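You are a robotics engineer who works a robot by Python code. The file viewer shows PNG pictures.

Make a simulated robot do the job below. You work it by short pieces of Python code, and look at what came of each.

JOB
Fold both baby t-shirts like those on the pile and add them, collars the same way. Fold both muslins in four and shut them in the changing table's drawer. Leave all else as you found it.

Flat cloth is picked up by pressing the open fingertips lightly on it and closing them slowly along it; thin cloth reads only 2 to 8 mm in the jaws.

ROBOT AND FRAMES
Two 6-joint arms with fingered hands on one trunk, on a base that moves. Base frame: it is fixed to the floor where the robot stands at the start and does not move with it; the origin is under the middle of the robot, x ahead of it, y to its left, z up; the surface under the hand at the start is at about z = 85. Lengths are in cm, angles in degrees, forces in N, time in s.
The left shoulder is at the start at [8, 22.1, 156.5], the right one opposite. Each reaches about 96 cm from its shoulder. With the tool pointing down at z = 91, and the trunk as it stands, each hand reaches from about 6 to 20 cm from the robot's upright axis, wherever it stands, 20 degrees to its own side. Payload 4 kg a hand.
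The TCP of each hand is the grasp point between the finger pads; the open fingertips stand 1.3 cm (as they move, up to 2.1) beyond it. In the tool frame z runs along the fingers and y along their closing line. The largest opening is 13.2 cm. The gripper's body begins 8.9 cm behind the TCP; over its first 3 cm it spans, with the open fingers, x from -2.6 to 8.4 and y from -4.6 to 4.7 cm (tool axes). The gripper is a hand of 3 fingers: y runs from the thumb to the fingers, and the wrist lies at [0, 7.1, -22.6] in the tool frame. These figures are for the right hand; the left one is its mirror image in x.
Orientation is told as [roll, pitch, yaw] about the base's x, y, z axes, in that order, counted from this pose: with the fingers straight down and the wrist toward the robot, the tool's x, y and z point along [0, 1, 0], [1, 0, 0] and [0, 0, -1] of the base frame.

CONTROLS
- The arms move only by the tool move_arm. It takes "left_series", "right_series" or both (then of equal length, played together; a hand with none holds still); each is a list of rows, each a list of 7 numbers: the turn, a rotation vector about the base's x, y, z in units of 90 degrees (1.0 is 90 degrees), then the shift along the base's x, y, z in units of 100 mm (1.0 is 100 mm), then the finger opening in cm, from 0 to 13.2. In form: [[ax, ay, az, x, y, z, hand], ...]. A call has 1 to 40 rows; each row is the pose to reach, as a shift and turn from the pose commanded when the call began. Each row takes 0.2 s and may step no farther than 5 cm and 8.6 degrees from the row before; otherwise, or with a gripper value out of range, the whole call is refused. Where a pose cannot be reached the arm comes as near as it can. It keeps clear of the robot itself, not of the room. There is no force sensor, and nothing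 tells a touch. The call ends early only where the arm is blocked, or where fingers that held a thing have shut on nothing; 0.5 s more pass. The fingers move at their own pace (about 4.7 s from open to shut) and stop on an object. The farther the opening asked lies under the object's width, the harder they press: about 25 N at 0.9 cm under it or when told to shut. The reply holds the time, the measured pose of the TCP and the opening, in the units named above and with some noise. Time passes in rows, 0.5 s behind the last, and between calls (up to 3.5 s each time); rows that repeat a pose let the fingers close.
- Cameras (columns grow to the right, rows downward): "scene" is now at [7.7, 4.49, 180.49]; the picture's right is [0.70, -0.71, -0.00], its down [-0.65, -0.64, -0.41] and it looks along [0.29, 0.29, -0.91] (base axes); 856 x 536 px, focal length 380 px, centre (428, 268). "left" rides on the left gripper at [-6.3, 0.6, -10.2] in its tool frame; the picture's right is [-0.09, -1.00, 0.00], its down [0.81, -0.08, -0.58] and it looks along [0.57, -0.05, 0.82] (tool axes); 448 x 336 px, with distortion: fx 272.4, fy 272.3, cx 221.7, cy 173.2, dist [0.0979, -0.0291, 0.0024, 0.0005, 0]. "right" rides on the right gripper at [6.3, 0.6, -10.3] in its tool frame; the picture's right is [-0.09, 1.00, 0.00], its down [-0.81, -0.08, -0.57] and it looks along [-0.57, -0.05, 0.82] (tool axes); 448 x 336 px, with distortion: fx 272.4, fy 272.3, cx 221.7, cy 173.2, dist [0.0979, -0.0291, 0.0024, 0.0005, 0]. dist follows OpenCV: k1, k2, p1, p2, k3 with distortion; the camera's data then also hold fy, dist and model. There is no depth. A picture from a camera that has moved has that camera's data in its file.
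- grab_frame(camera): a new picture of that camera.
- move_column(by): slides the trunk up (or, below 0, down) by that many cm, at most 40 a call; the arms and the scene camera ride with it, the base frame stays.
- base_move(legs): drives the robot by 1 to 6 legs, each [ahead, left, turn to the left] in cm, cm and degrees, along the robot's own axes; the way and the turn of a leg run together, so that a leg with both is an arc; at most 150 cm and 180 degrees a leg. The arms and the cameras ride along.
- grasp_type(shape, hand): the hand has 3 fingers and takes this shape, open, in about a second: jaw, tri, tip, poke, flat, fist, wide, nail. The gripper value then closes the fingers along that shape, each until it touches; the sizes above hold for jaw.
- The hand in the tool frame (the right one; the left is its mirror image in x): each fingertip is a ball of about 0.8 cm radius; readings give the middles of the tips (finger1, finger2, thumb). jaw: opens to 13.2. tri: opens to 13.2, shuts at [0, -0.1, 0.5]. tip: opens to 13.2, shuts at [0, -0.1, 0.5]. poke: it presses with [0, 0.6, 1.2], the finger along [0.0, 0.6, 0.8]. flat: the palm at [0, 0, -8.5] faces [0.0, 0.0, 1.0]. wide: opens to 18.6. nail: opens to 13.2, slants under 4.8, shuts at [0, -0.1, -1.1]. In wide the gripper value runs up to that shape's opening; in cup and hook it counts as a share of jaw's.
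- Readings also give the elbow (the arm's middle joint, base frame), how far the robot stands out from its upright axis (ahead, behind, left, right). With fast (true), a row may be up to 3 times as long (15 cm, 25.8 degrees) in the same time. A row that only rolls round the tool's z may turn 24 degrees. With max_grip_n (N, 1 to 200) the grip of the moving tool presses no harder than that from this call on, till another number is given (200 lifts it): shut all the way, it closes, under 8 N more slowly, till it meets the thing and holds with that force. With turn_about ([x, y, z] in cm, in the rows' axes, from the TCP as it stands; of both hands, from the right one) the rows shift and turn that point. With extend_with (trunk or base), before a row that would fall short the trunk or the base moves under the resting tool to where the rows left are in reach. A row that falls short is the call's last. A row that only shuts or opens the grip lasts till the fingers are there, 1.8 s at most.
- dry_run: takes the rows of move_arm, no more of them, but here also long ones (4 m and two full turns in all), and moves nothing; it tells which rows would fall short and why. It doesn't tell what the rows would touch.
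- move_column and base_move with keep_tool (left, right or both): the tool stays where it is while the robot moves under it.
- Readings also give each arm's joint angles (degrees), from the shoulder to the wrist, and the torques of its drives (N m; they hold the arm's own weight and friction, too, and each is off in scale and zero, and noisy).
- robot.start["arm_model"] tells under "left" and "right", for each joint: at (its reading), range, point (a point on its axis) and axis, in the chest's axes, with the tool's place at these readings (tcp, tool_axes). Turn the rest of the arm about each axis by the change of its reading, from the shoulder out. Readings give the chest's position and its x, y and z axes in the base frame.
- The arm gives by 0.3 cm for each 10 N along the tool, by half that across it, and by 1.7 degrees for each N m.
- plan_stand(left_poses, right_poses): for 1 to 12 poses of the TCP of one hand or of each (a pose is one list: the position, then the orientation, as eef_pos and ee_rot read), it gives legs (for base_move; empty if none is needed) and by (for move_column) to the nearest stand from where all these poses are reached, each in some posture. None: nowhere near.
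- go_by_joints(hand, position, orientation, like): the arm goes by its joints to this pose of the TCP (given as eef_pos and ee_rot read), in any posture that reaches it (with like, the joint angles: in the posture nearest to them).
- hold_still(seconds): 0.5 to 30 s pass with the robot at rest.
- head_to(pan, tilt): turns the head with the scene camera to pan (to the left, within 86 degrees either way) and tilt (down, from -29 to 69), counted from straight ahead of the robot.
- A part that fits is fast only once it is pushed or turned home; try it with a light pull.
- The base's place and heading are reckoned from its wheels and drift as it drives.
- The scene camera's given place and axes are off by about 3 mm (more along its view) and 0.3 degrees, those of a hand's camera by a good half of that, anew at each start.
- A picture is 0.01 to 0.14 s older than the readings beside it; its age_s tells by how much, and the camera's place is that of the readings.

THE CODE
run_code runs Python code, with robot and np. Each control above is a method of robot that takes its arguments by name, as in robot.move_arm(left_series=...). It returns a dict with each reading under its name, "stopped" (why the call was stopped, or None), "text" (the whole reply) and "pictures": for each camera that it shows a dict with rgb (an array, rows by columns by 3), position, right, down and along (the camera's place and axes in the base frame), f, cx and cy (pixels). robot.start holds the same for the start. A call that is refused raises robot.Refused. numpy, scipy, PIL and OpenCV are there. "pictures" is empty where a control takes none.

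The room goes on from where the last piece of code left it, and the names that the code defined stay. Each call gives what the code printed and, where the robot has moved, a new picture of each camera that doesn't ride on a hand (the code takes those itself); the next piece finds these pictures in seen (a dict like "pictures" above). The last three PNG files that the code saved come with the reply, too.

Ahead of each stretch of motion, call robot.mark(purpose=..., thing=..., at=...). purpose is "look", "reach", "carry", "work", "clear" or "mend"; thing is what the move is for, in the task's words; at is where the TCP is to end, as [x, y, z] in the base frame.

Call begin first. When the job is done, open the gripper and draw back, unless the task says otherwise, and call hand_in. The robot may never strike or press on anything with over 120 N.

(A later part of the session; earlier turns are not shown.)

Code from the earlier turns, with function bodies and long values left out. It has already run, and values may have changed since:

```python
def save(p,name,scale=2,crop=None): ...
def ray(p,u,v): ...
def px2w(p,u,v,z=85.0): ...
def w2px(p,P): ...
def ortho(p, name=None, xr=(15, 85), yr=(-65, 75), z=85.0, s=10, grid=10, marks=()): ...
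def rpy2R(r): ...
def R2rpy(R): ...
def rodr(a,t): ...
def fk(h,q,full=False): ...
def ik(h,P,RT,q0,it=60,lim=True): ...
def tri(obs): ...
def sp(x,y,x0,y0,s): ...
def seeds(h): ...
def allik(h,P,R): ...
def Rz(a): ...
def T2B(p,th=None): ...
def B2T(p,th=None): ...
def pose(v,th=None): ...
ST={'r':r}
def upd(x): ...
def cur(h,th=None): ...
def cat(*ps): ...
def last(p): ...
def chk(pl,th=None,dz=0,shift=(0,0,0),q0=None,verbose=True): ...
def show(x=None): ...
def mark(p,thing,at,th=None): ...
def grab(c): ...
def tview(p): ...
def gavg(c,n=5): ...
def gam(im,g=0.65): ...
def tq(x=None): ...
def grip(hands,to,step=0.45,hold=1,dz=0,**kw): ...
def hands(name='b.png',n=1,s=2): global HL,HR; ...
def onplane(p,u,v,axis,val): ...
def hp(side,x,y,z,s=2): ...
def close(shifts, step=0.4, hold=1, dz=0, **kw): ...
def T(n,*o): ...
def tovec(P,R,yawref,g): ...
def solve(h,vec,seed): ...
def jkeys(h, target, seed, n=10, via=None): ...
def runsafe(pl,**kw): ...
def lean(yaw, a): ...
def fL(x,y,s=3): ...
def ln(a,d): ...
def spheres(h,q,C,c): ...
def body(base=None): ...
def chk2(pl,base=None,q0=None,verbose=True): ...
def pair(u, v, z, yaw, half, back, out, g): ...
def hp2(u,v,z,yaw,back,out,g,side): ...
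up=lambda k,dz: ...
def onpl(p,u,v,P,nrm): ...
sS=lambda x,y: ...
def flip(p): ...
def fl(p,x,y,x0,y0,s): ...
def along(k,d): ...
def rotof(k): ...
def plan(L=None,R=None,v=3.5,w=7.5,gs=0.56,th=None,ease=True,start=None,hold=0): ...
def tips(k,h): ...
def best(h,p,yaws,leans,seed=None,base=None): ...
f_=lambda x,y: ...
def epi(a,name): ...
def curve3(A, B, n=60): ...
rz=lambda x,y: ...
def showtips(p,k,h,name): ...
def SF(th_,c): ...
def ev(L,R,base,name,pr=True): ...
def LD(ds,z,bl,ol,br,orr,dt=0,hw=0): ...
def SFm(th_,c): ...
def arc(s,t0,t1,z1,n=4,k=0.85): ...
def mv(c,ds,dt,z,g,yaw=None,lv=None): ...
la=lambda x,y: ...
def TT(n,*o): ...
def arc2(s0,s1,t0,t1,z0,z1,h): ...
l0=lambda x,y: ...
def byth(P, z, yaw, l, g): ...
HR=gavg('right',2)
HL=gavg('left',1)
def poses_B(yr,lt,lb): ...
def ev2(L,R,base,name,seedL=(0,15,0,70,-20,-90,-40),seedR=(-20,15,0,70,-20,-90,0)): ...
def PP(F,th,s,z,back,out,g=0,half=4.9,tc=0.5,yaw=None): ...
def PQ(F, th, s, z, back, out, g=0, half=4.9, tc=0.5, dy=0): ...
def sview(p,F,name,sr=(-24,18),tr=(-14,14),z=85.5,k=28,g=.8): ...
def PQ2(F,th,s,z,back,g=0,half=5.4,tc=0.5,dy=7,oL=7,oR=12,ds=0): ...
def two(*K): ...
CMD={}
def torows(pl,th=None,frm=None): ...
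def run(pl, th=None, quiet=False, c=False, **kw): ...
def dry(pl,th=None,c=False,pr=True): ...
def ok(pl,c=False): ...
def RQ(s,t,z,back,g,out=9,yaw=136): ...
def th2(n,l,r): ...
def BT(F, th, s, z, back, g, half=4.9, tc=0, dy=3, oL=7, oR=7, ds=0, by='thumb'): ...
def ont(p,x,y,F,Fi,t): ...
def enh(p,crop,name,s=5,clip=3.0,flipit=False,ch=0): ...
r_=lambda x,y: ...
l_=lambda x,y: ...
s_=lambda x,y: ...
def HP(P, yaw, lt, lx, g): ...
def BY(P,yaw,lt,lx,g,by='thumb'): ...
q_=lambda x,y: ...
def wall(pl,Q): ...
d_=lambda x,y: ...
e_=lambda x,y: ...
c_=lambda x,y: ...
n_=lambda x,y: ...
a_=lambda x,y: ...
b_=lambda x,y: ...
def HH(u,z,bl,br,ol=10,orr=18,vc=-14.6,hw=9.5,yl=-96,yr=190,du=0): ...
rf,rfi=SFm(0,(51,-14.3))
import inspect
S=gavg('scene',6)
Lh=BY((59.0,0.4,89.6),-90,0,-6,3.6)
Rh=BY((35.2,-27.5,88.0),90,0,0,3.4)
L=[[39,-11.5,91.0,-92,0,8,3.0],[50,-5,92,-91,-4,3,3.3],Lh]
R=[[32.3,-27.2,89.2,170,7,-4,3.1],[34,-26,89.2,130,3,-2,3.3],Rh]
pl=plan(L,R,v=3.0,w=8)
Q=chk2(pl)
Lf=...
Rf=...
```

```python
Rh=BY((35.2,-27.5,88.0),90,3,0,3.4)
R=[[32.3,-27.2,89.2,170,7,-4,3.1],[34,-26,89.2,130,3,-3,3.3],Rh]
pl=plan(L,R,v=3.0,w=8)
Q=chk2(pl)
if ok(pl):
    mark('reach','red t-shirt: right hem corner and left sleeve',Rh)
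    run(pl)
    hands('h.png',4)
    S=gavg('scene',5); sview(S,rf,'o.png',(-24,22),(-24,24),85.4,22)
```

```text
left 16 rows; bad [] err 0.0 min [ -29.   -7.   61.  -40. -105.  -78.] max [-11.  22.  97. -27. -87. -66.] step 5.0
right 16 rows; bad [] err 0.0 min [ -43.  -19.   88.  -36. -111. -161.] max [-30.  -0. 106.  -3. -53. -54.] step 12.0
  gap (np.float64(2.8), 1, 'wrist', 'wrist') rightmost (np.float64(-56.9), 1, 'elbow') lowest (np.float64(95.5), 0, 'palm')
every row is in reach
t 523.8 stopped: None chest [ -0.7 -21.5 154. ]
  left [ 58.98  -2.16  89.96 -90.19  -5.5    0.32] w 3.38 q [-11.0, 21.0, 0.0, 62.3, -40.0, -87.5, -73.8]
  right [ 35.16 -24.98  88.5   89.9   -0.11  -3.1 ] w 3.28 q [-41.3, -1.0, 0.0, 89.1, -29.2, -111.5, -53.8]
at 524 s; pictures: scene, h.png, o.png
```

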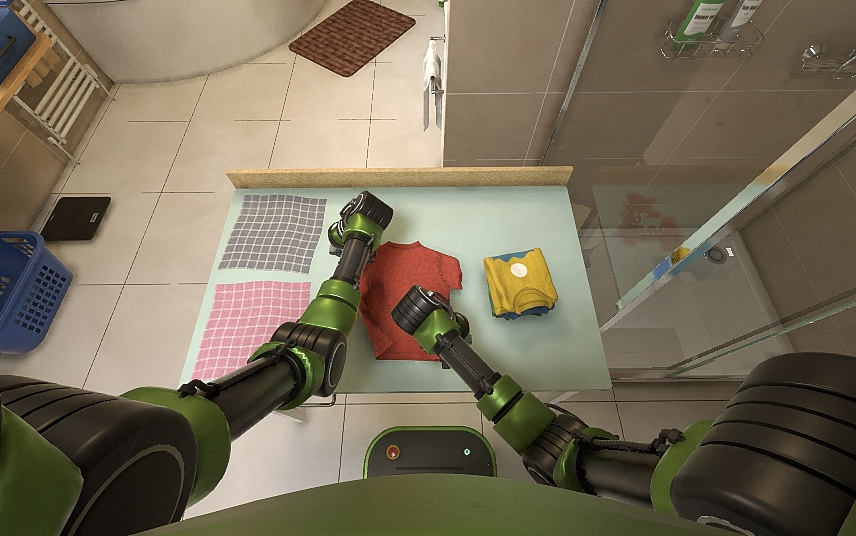

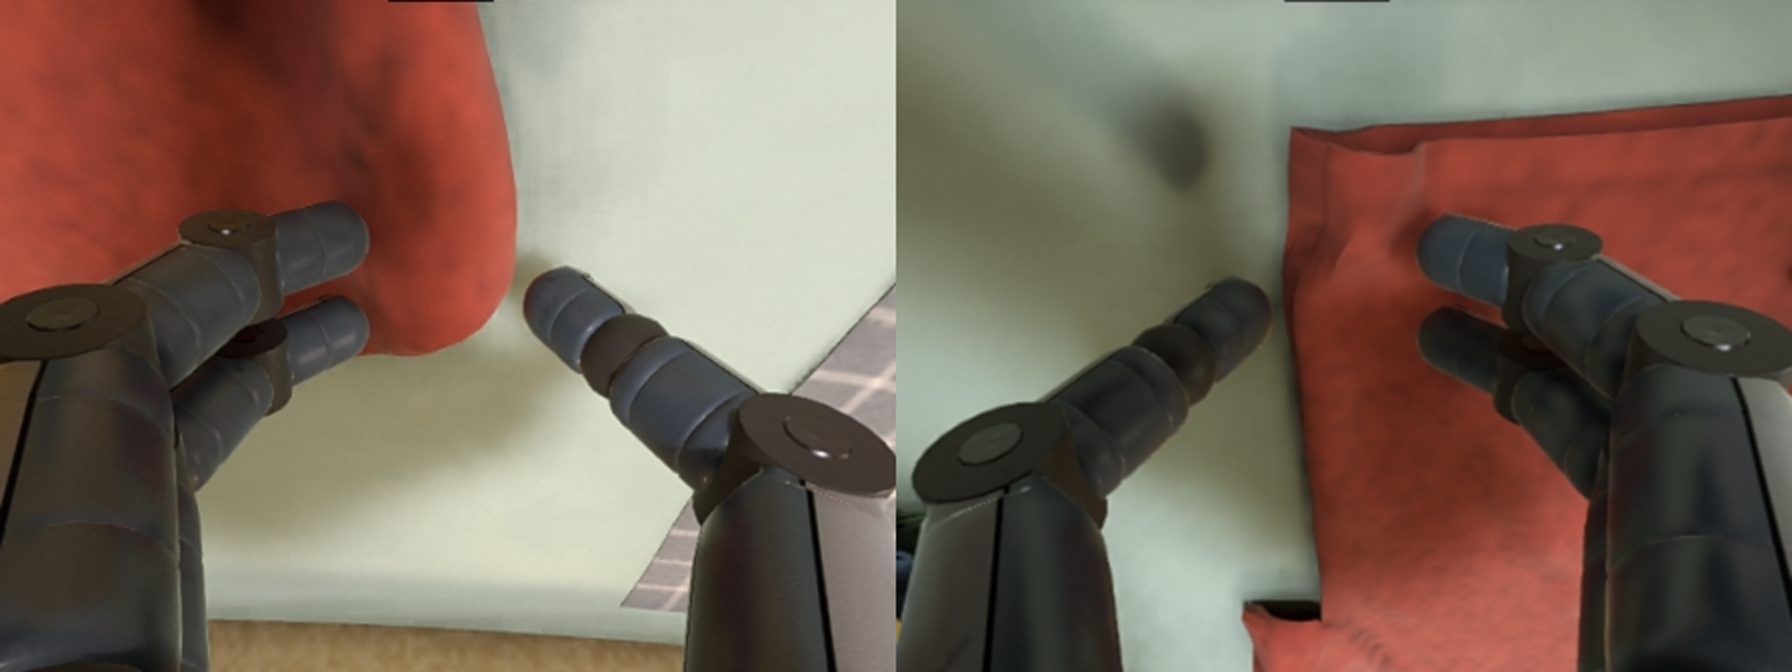

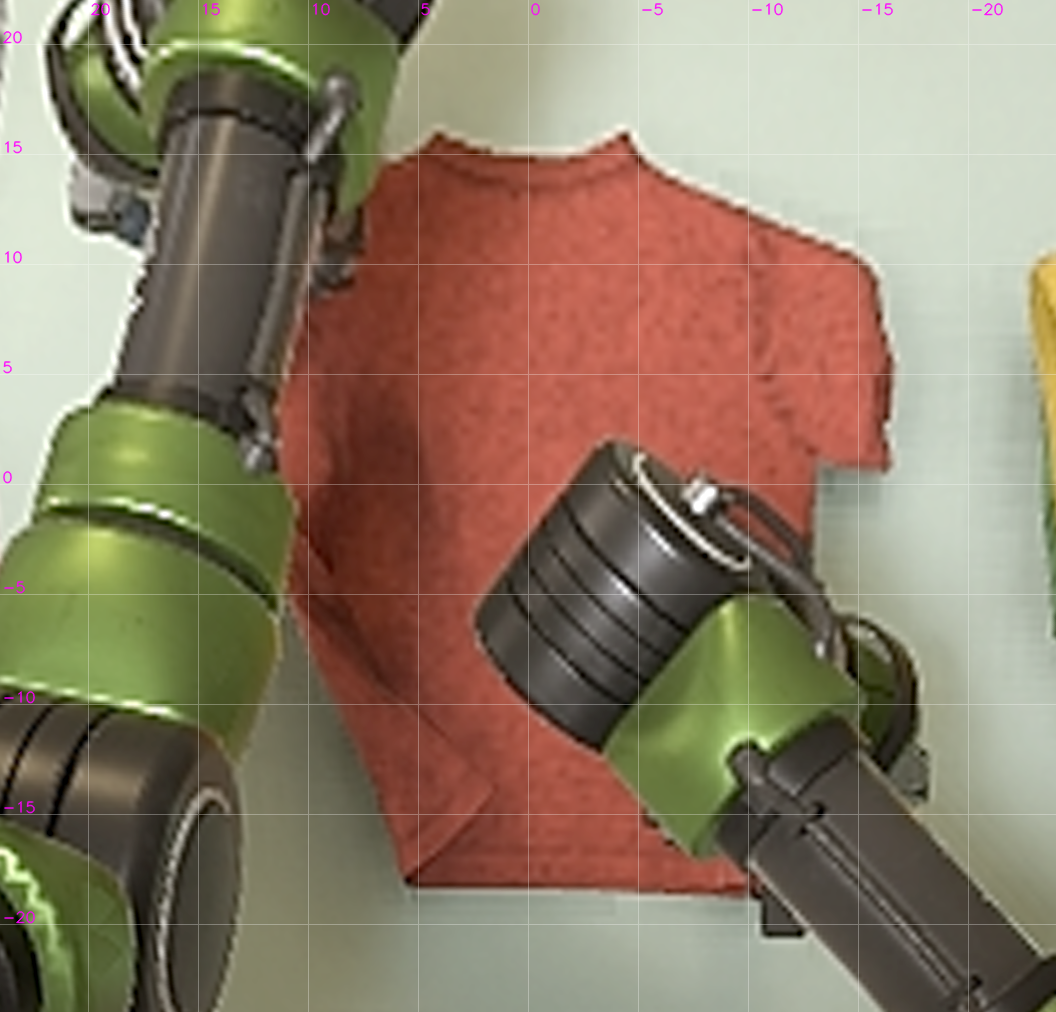

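```python
for n,x,y in [('corner',1292,127),('e1',1287,200),('e2',1283,280),('e3',1294,360),('e4',1310,480),('armpit',1322,618),('cuff',1243,603),('hem',1500,122)]:
    print(n,hp('r',x,y,85.3),hp('r',x,y,86.0))
for n,x,y in [('e0',472,5),('e1',497,100),('e2',517,200),('e3',505,290),('e4',460,342),('e5',390,354)]:
    print(n,hp('l',x,y,85.5),hp('l',x,y,86.5),hp('l',x,y,87.5))
# stereo of the left roll: left hand camera now and the scene picture of before
sview(HL,rf,'o.png',(-2,18),(0,20),86.2,45)
sview(HR,rf,'o2.png',(-22,4),(-20,0),85.5,40)
print(tips(cur('left'),'left'),tips(cur('right'),'right'))
```

```text
corner [ 32.  -25.7  85.3] [ 31.8 -25.6  86. ]
e1 [ 33.6 -26.1  85.3] [ 33.4 -26.   86. ]
e2 [ 35.9 -26.5  85.3] [ 35.5 -26.4  86. ]
e3 [ 38.6 -26.6  85.3] [ 38.1 -26.5  86. ]
e4 [ 44.  -26.8  85.3] [ 43.2 -26.7  86. ]
armpit [ 52.8 -27.4  85.3] [ 51.6 -27.2  86. ]
cuff [ 51.  -30.5  85.3] [ 49.8 -30.3  86. ]
hem [ 32.4 -20.8  85.3] [ 32.2 -21.1  86. ]
e0 [53.9 -2.  85.5] [53.8 -2.1 86.5] [53.6 -2.1 87.5]
e1 [55.8 -1.2 85.5] [55.5 -1.3 86.5] [55.2 -1.4 87.5]
e2 [58.3 -0.2 85.5] [57.8 -0.4 86.5] [57.3 -0.6 87.5]
e3 [61.2 -0.1 85.5] [60.6 -0.3 86.5] [59.9 -0.4 87.5]
e4 [63.5 -1.3 85.5] [62.7 -1.4 86.5] [61.8 -1.5 87.5]
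e5 [64.3 -3.6 85.5] [63.4 -3.5 86.5] [62.5 -3.5 87.5]
[[60.2 -4.8 89.6]
 [57.8 -4.8 89.4]
 [59.   0.4 89.5]] [[ 34.  -22.5  88.1]
 [ 36.4 -22.5  88.1]
 [ 35.2 -27.5  88. ]]
at 524 s; pictures: o.png, o2.png
```

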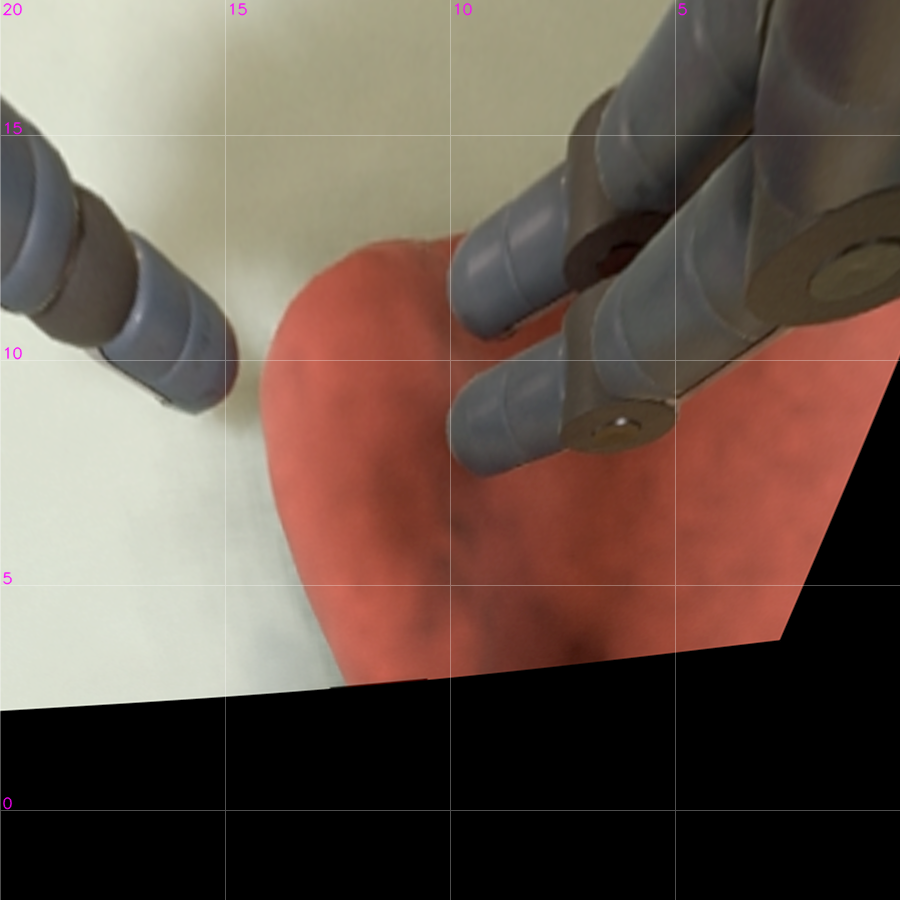

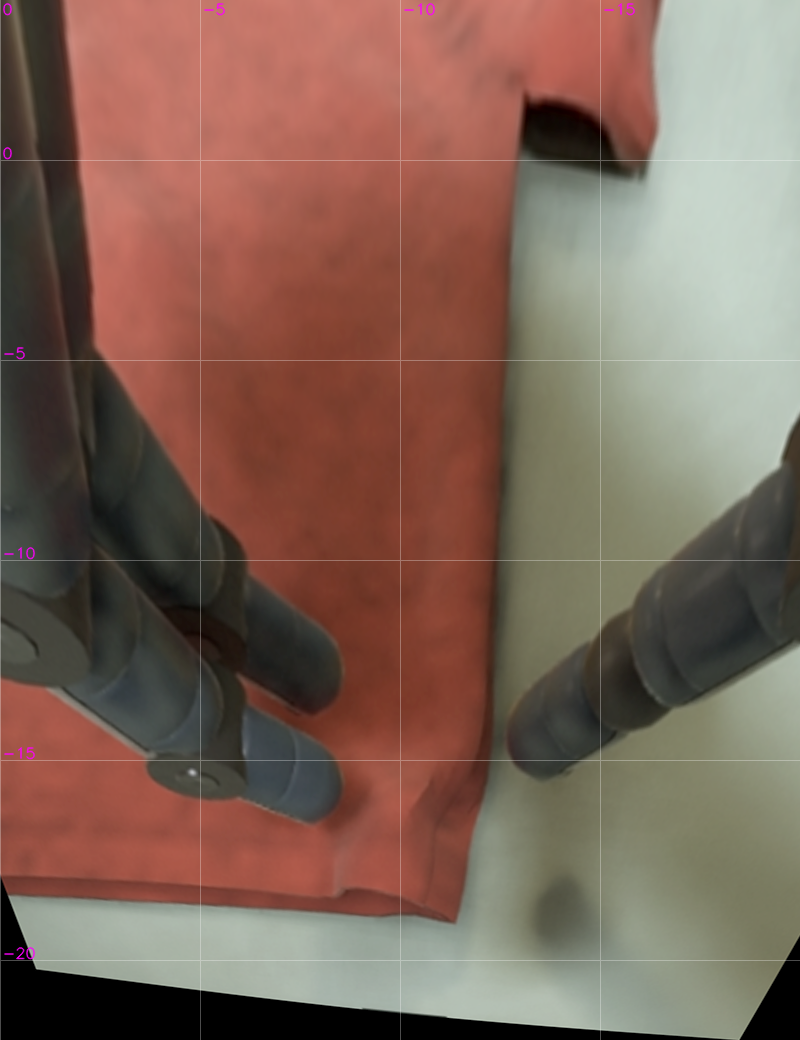

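```python
tq()
x=ST['r']; print({k:v for k,v in x.items() if 'finger' in k})
print([l for l in x['text'].split('\n') if 'fingertip' in l])
```

```text
left tq [1.0, 14.28, 0.2, 9.05, -0.58, -0.06, 0.11] tips [[-1.22, 2.61, 0.52], [1.17, 2.58, 0.5], [-0.01, -2.7, 0.54]]
    right tq [0.47, 8.3, -0.42, 7.39, -0.33, -0.27, 0.05] tips [[1.16, 2.5, 0.48], [-1.23, 2.51, 0.49], [0.04, -2.59, 0.44]]
{'left_fingertips': [[-1.22, 2.61, 0.52], [1.17, 2.58, 0.5], [-0.01, -2.7, 0.54]], 'right_fingertips': [[1.16, 2.5, 0.48], [-1.23, 2.51, 0.49], [0.04, -2.59, 0.44]]}
['left_fingertips: [[-1.22, 2.61, 0.52], [1.17, 2.58, 0.5], [-0.01, -2.7, 0.54]]', 'right_fingertips: [[1.16, 2.5, 0.48], [-1.23, 2.51, 0.49], [0.04, -2.59, 0.44]]']
at 524 s; pictures: none, as the robot has not moved
```

```python
Lp=HP((58.6,-1.8,86.35),-90,3,-4,3.5); Rp=HP((35.2,-24.95,86.25),90,2,0,3.4)
print(tips(Lp,'left'),tips(Rp,'right'))
pl=plan([up(Lp,1.6),Lp],[up(Rp,1.0),Rp],v=1.2)
mark('reach','red t-shirt: right hem corner and left sleeve',Rp)
run(pl); tq()
hands('a.png',2)
Lc=HP((58.6,-1.8-1.35,86.4),-90,3,-4,0); Rc=HP((35.2,-24.95+1.5,86.28),90,2,0,0)
pl=plan([Lc],[Rc],gs=0.4,start=CMD,ease=False,hold=1)
run(pl,c=True); tq()
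hands('h.png',3)
```

```text
[[59.8 -4.4 86.1]
 [57.4 -4.4 85.9]
 [58.6  0.7 85.8]] [[ 34.  -22.4  85.8]
 [ 36.4 -22.4  85.8]
 [ 35.2 -27.4  85.8]]
t 525.2 stopped: None chest [ -0.9 -21.5 154. ]
  left [ 58.64  -1.85  86.66 -89.59  -4.52   2.87] w 3.42 q [-9.4, 22.9, 0.0, 54.1, -37.7, -82.1, -71.4]
  right [ 35.25 -24.9   86.52  89.9   -0.2   -2.1 ] w 3.35 q [-41.6, 0.4, 0.0, 83.9, -29.2, -109.0, -51.8]
    left tq [1.51, 12.24, 0.48, 6.05, -0.32, 0.24, 0.1] tips [[-1.24, 2.47, 0.5], [1.16, 2.53, 0.5], [-0.01, -2.7, 0.54]]
    right tq [0.26, 6.7, -0.61, 5.16, 0.01, -0.12, -0.09] tips [[1.16, 2.5, 0.48], [-1.23, 2.51, 0.49], [-0.01, -2.46, 0.39]]
t 527.5 stopped: None chest [ -0.8 -21.5 154. ]
  left [ 58.68  -3.11  86.57 -89.59  -4.52   2.67] w 1.15 q [-10.9, 23.3, 0.0, 53.4, -37.7, -82.8, -69.9]
  right [ 35.21 -23.45  86.38  89.8   -0.01  -2.1 ] w 0.79 q [-43.2, 1.8, 0.0, 82.2, -28.4, -109.5, -50.2]
    left tq [-0.66, 12.28, 0.26, 7.67, -0.08, -0.1, 0.12] tips [[-1.21, 0.92, 0.37], [1.19, 0.98, 0.47], [0.04, -0.78, 0.09]]
    right tq [-0.59, 8.4, 0.17, 7.09, -0.08, -0.17, -0.06] tips [[1.21, 0.73, 0.27], [-1.2, 0.65, 0.3], [0.04, -0.55, 0.01]]
at 528 s; pictures: scene, a.png, h.png
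```

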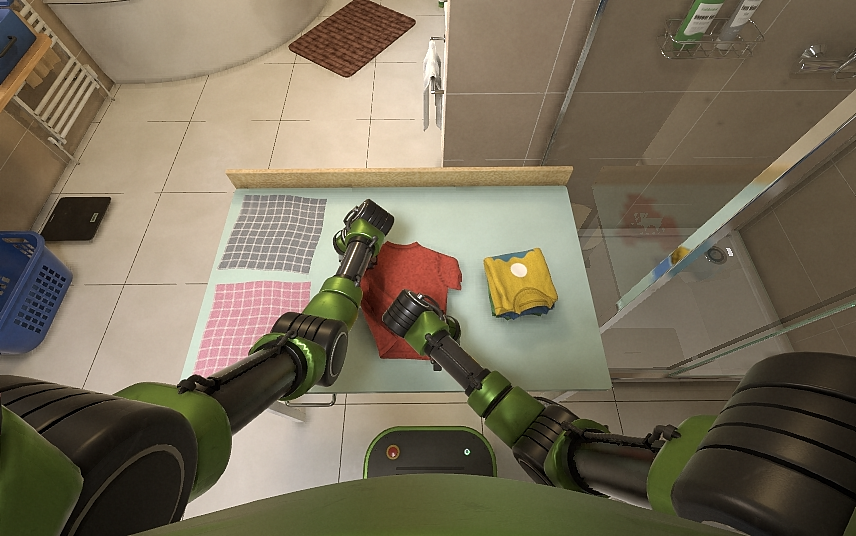

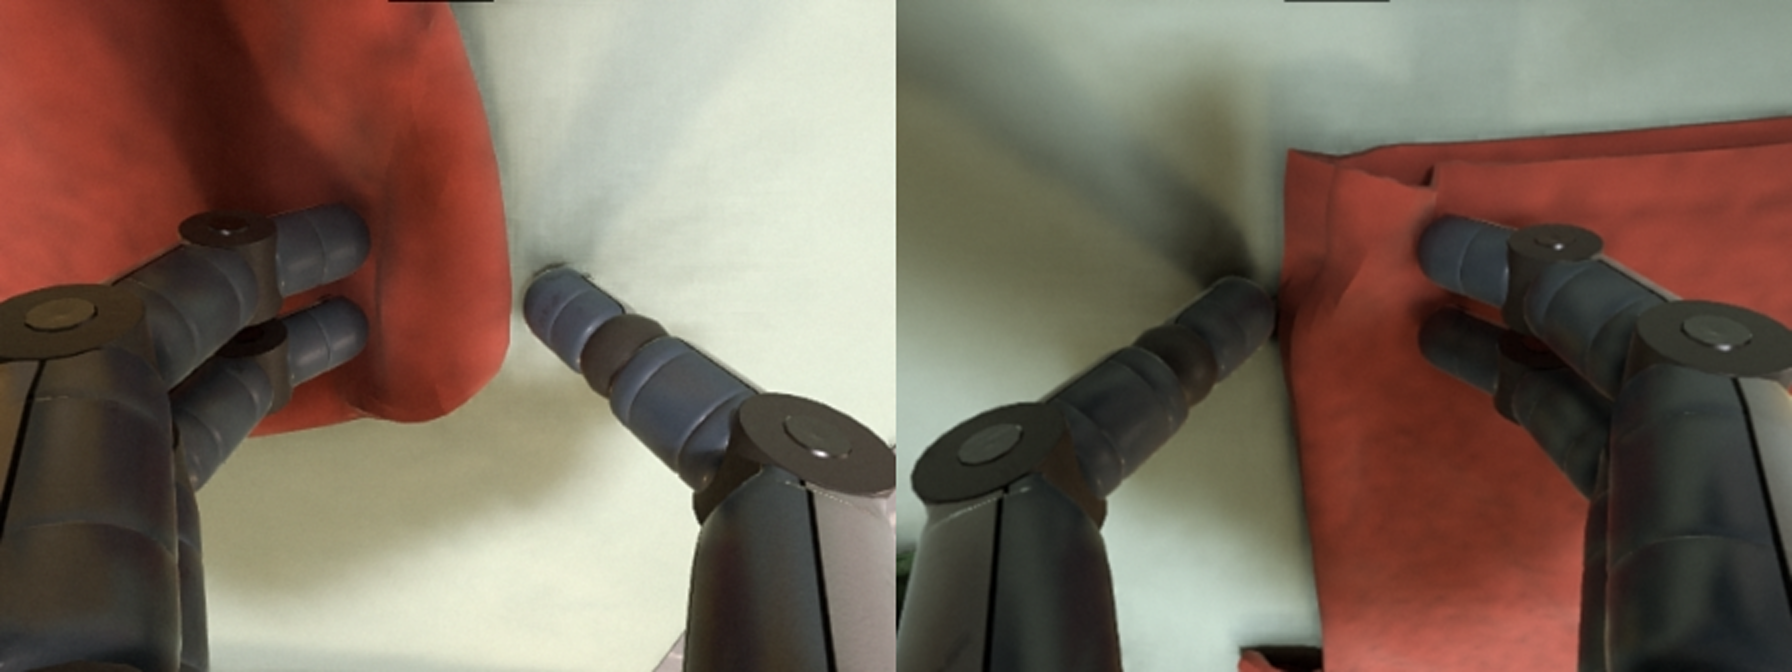

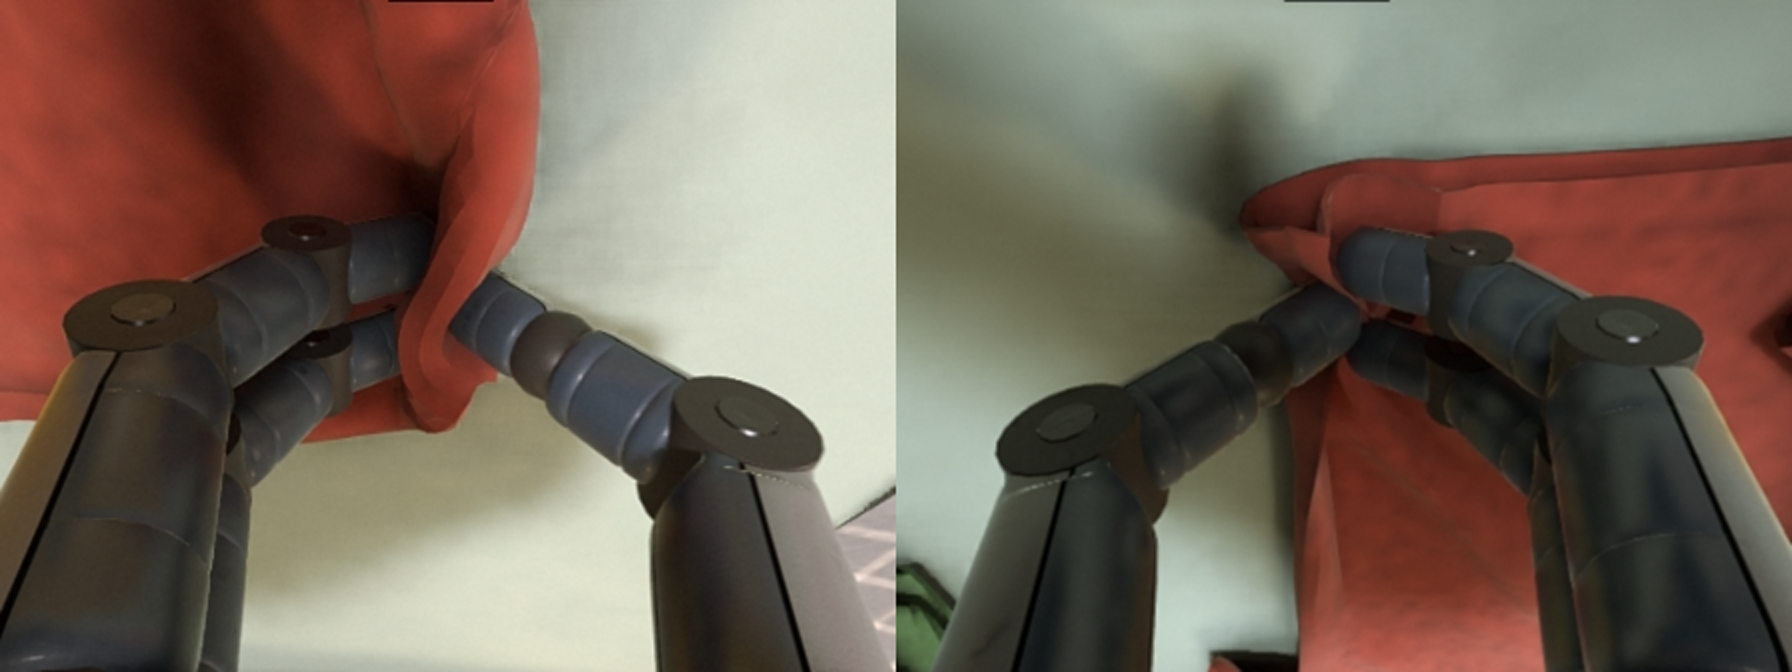

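```python
enh(HR,(140,60,330,300),'a.png',5,flipit=False)
enh(HL,(150,0,330,240),'b.png',5,flipit=False)
for n,x,y in [('bulge',1240,212),('hemlow',1360,160),('hem',1600,146),('e',1288,420),('e',1298,600),('ridge',1332,440),('ridge2',1310,560)]:
    print(n,hp('r',x,y,85.3),hp('r',x,y,86.3))
```

```text
bulge [ 33.1 -25.4  85.3] [ 32.7 -25.2  86.3]
hemlow [ 32.3 -22.8  85.3] [ 32.  -22.8  86.3]
hem [ 32.6 -18.   85.3] [ 32.3 -18.4  86.3]
e [ 39.2 -25.3  85.3] [ 38.3 -25.1  86.3]
e [ 47.8 -26.2  85.3] [ 46.1 -25.9  86.3]
ridge [ 40.1 -24.2  85.3] [ 39.1 -24.1  86.3]
ridge2 [ 45.5 -25.5  85.3] [ 44.1 -25.3  86.3]
at 528 s; pictures: a.png, b.png
```

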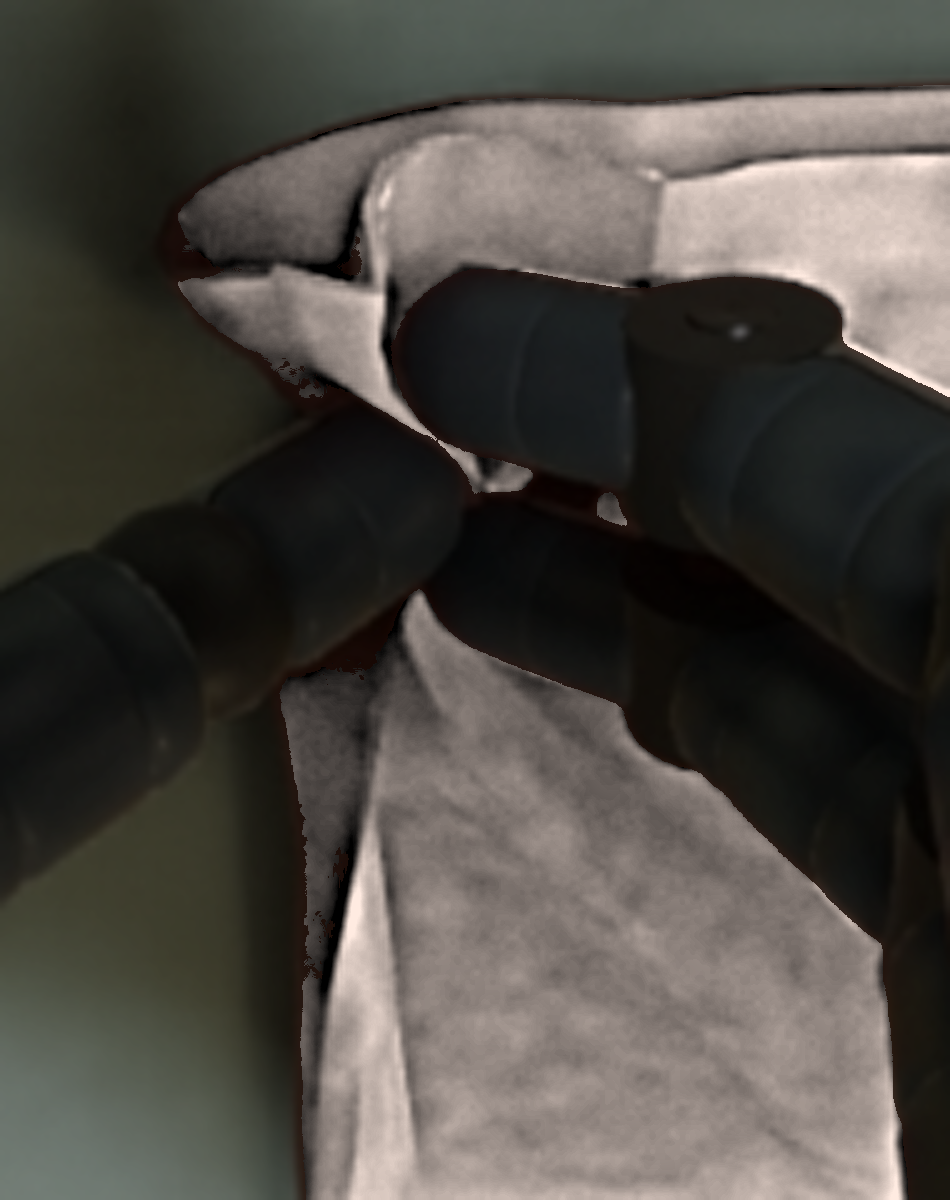

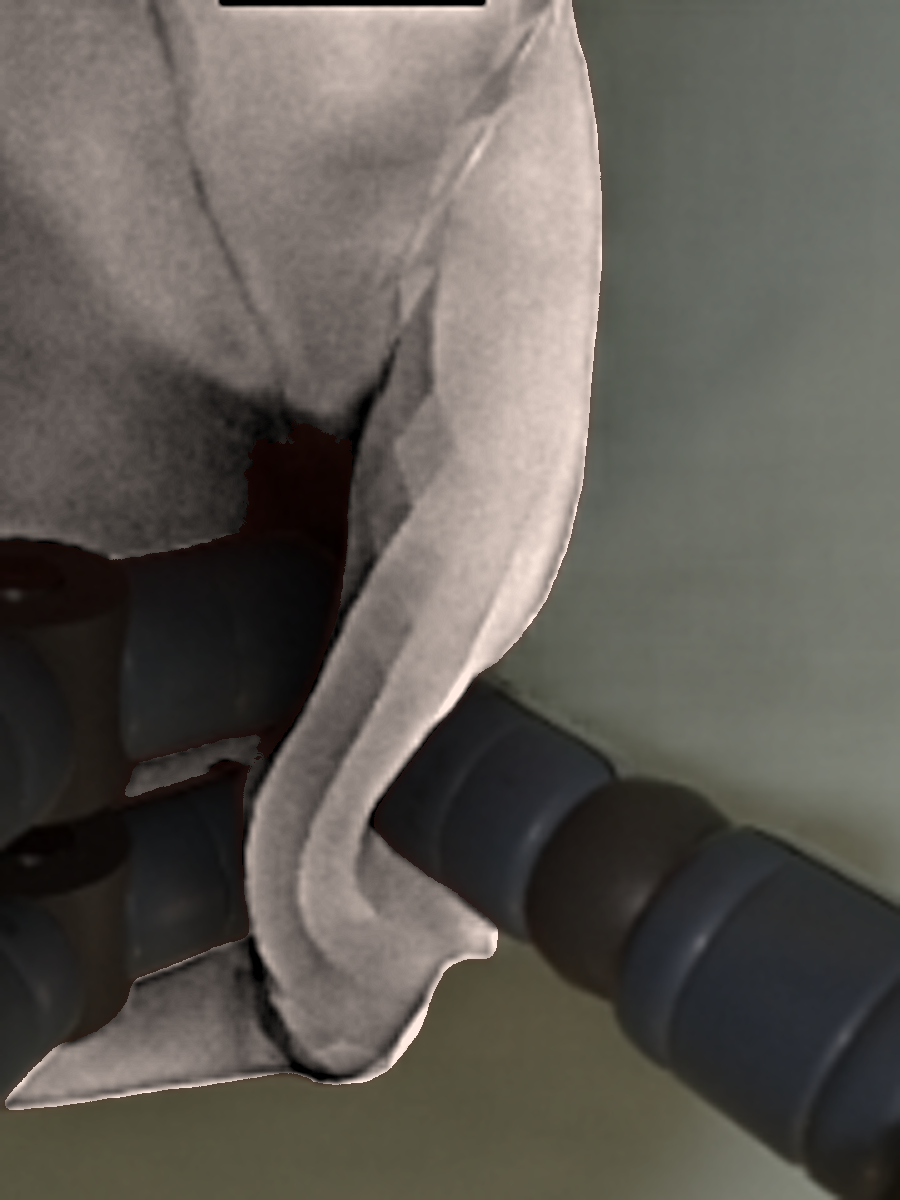

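```python
L=[HP((58.6,-4.6,88.2),-90,6,-4,0),HP((58.6,-7.2,88.8),-90,10,-4,0),HP((58.6,-9.6,87.6),-90,13,-4,0)]
R=[HP((35.2,-22.5,87.5),90,5,0,0),HP((35.2,-20.8,87.9),90,9,0,0),HP((35.2,-19.2,87.2),90,12,0,0)]
pl=plan(L,R,v=1.2,start=CMD); Q=chk2(pl)
if ok(pl,True):
    mark('work','red t-shirt: fold left sleeve and right hem corner in',L[-1])
    run(pl,c=True)
    hands('h.png',3)
    S=gavg('scene',5); sview(S,rf,'o.png',(-24,22),(-24,24),85.4,22)
```

```text
left 8 rows; bad [] err 0.0 min [-13.  23.  53. -37. -85. -73.] max [-11.  24.  59. -27. -83. -71.] step 3.0
right 8 rows; bad [] err 0.0 min [ -43.    2.   82.  -28. -110.  -51.] max [ -43.    2.   86.  -21. -105.  -49.] step 2.0
  gap (np.float64(1.0), 7, 'fore', 'wrist') rightmost (np.float64(-49.7), 0, 'upper') lowest (np.float64(94.3), 0, 'palm')
every row is in reach
t 534.0 stopped: None chest [ -0.7 -21.5 154. ]
  left [ 58.58  -9.59  87.62 -89.43  -4.36  12.57] w 1.04 q [-13.6, 23.0, 0.0, 57.0, -27.6, -84.1, -70.3]
  right [ 35.23 -19.15  87.22  89.83   0.26 -11.8 ] w 0.76 q [-43.6, 1.8, 0.0, 84.8, -20.7, -106.0, -48.8]
at 534 s; pictures: scene, h.png, o.png
```

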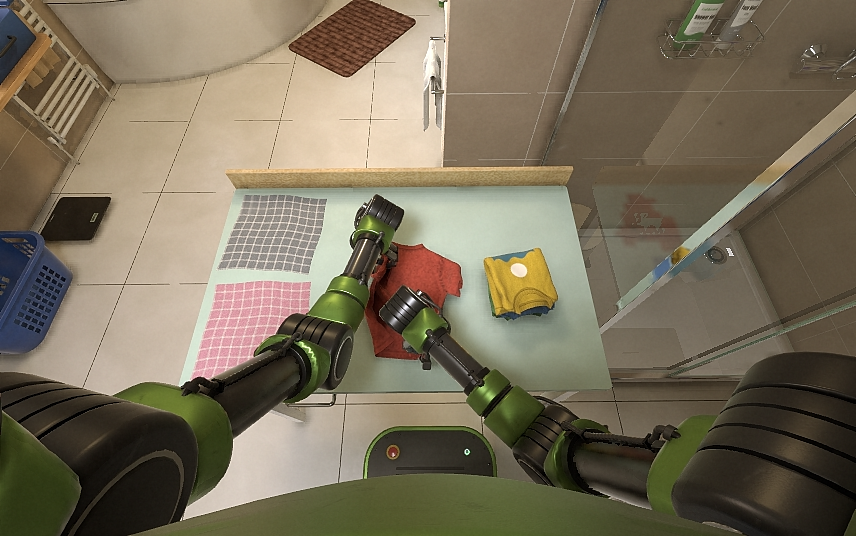

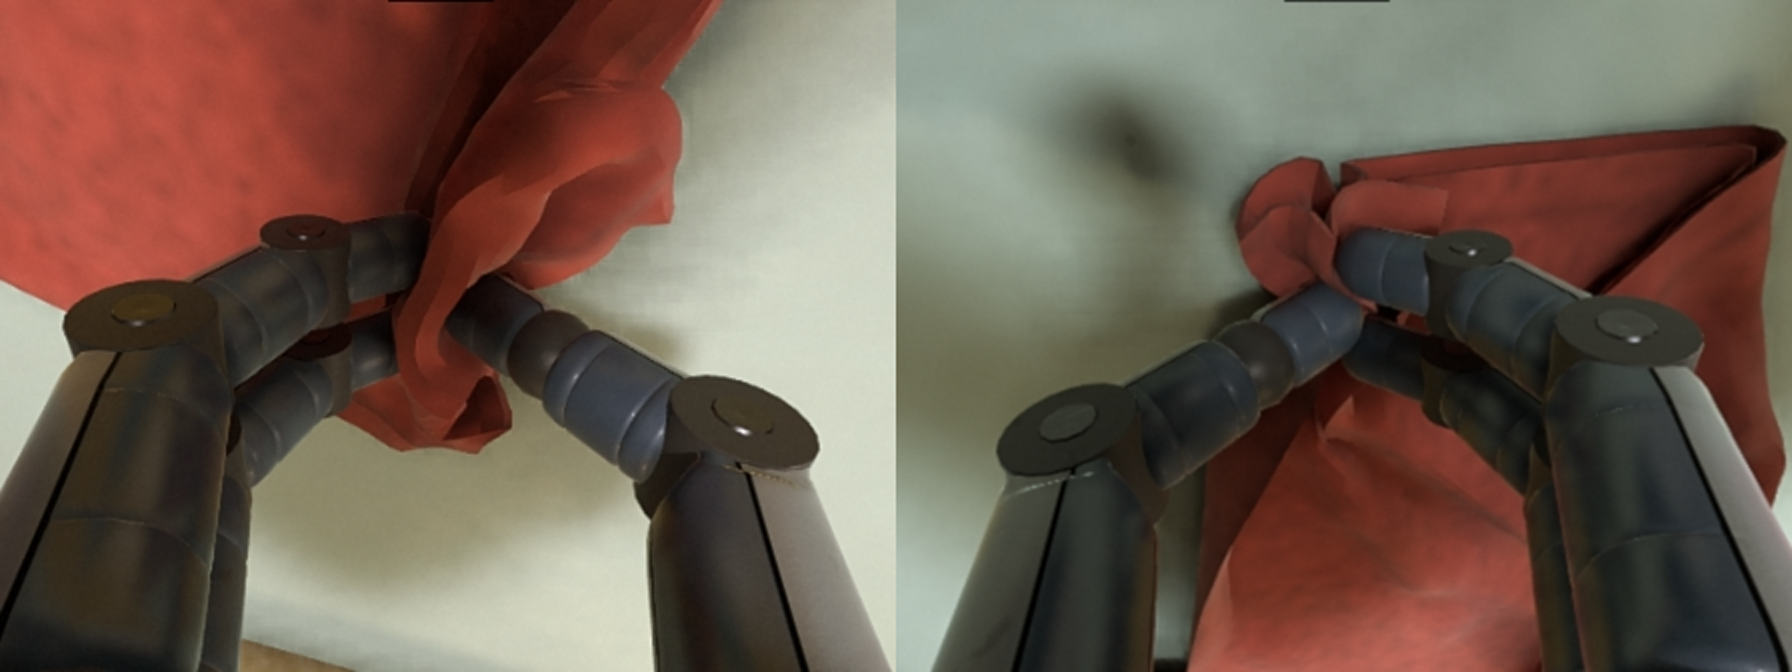

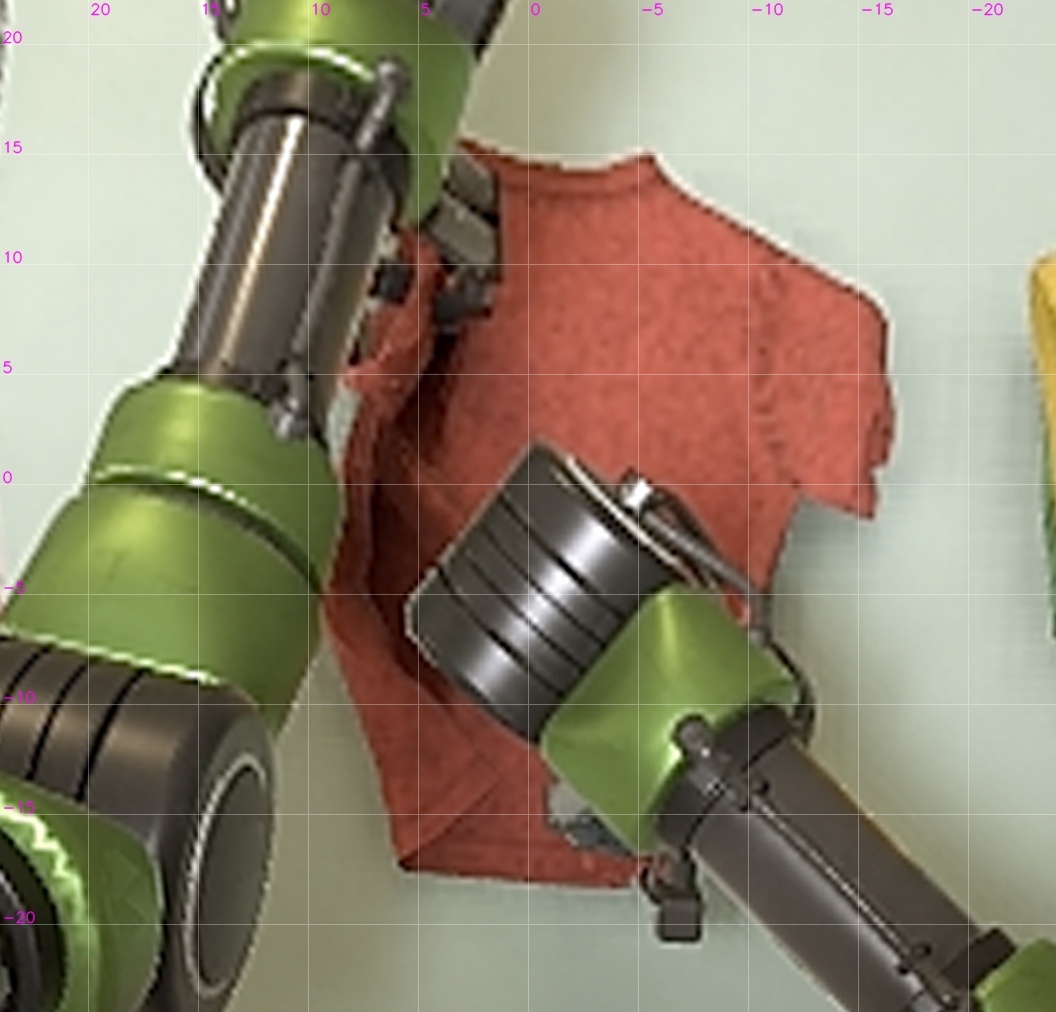

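```python
hands('h.png',6)
enh(HR,(130,50,448,336),'a.png',4,flipit=True) if False else None
enh(HR,(0,0,320,290),'a.png',4,flipit=True)
enh(HL,(60,90,290,336),'b.png',5,flipit=True)
sview(HR,rf,'o2.png',(-22,2),(-14,10),85.8,45)
```

```text
at 534 s; pictures: a.png, b.png, o2.png
```

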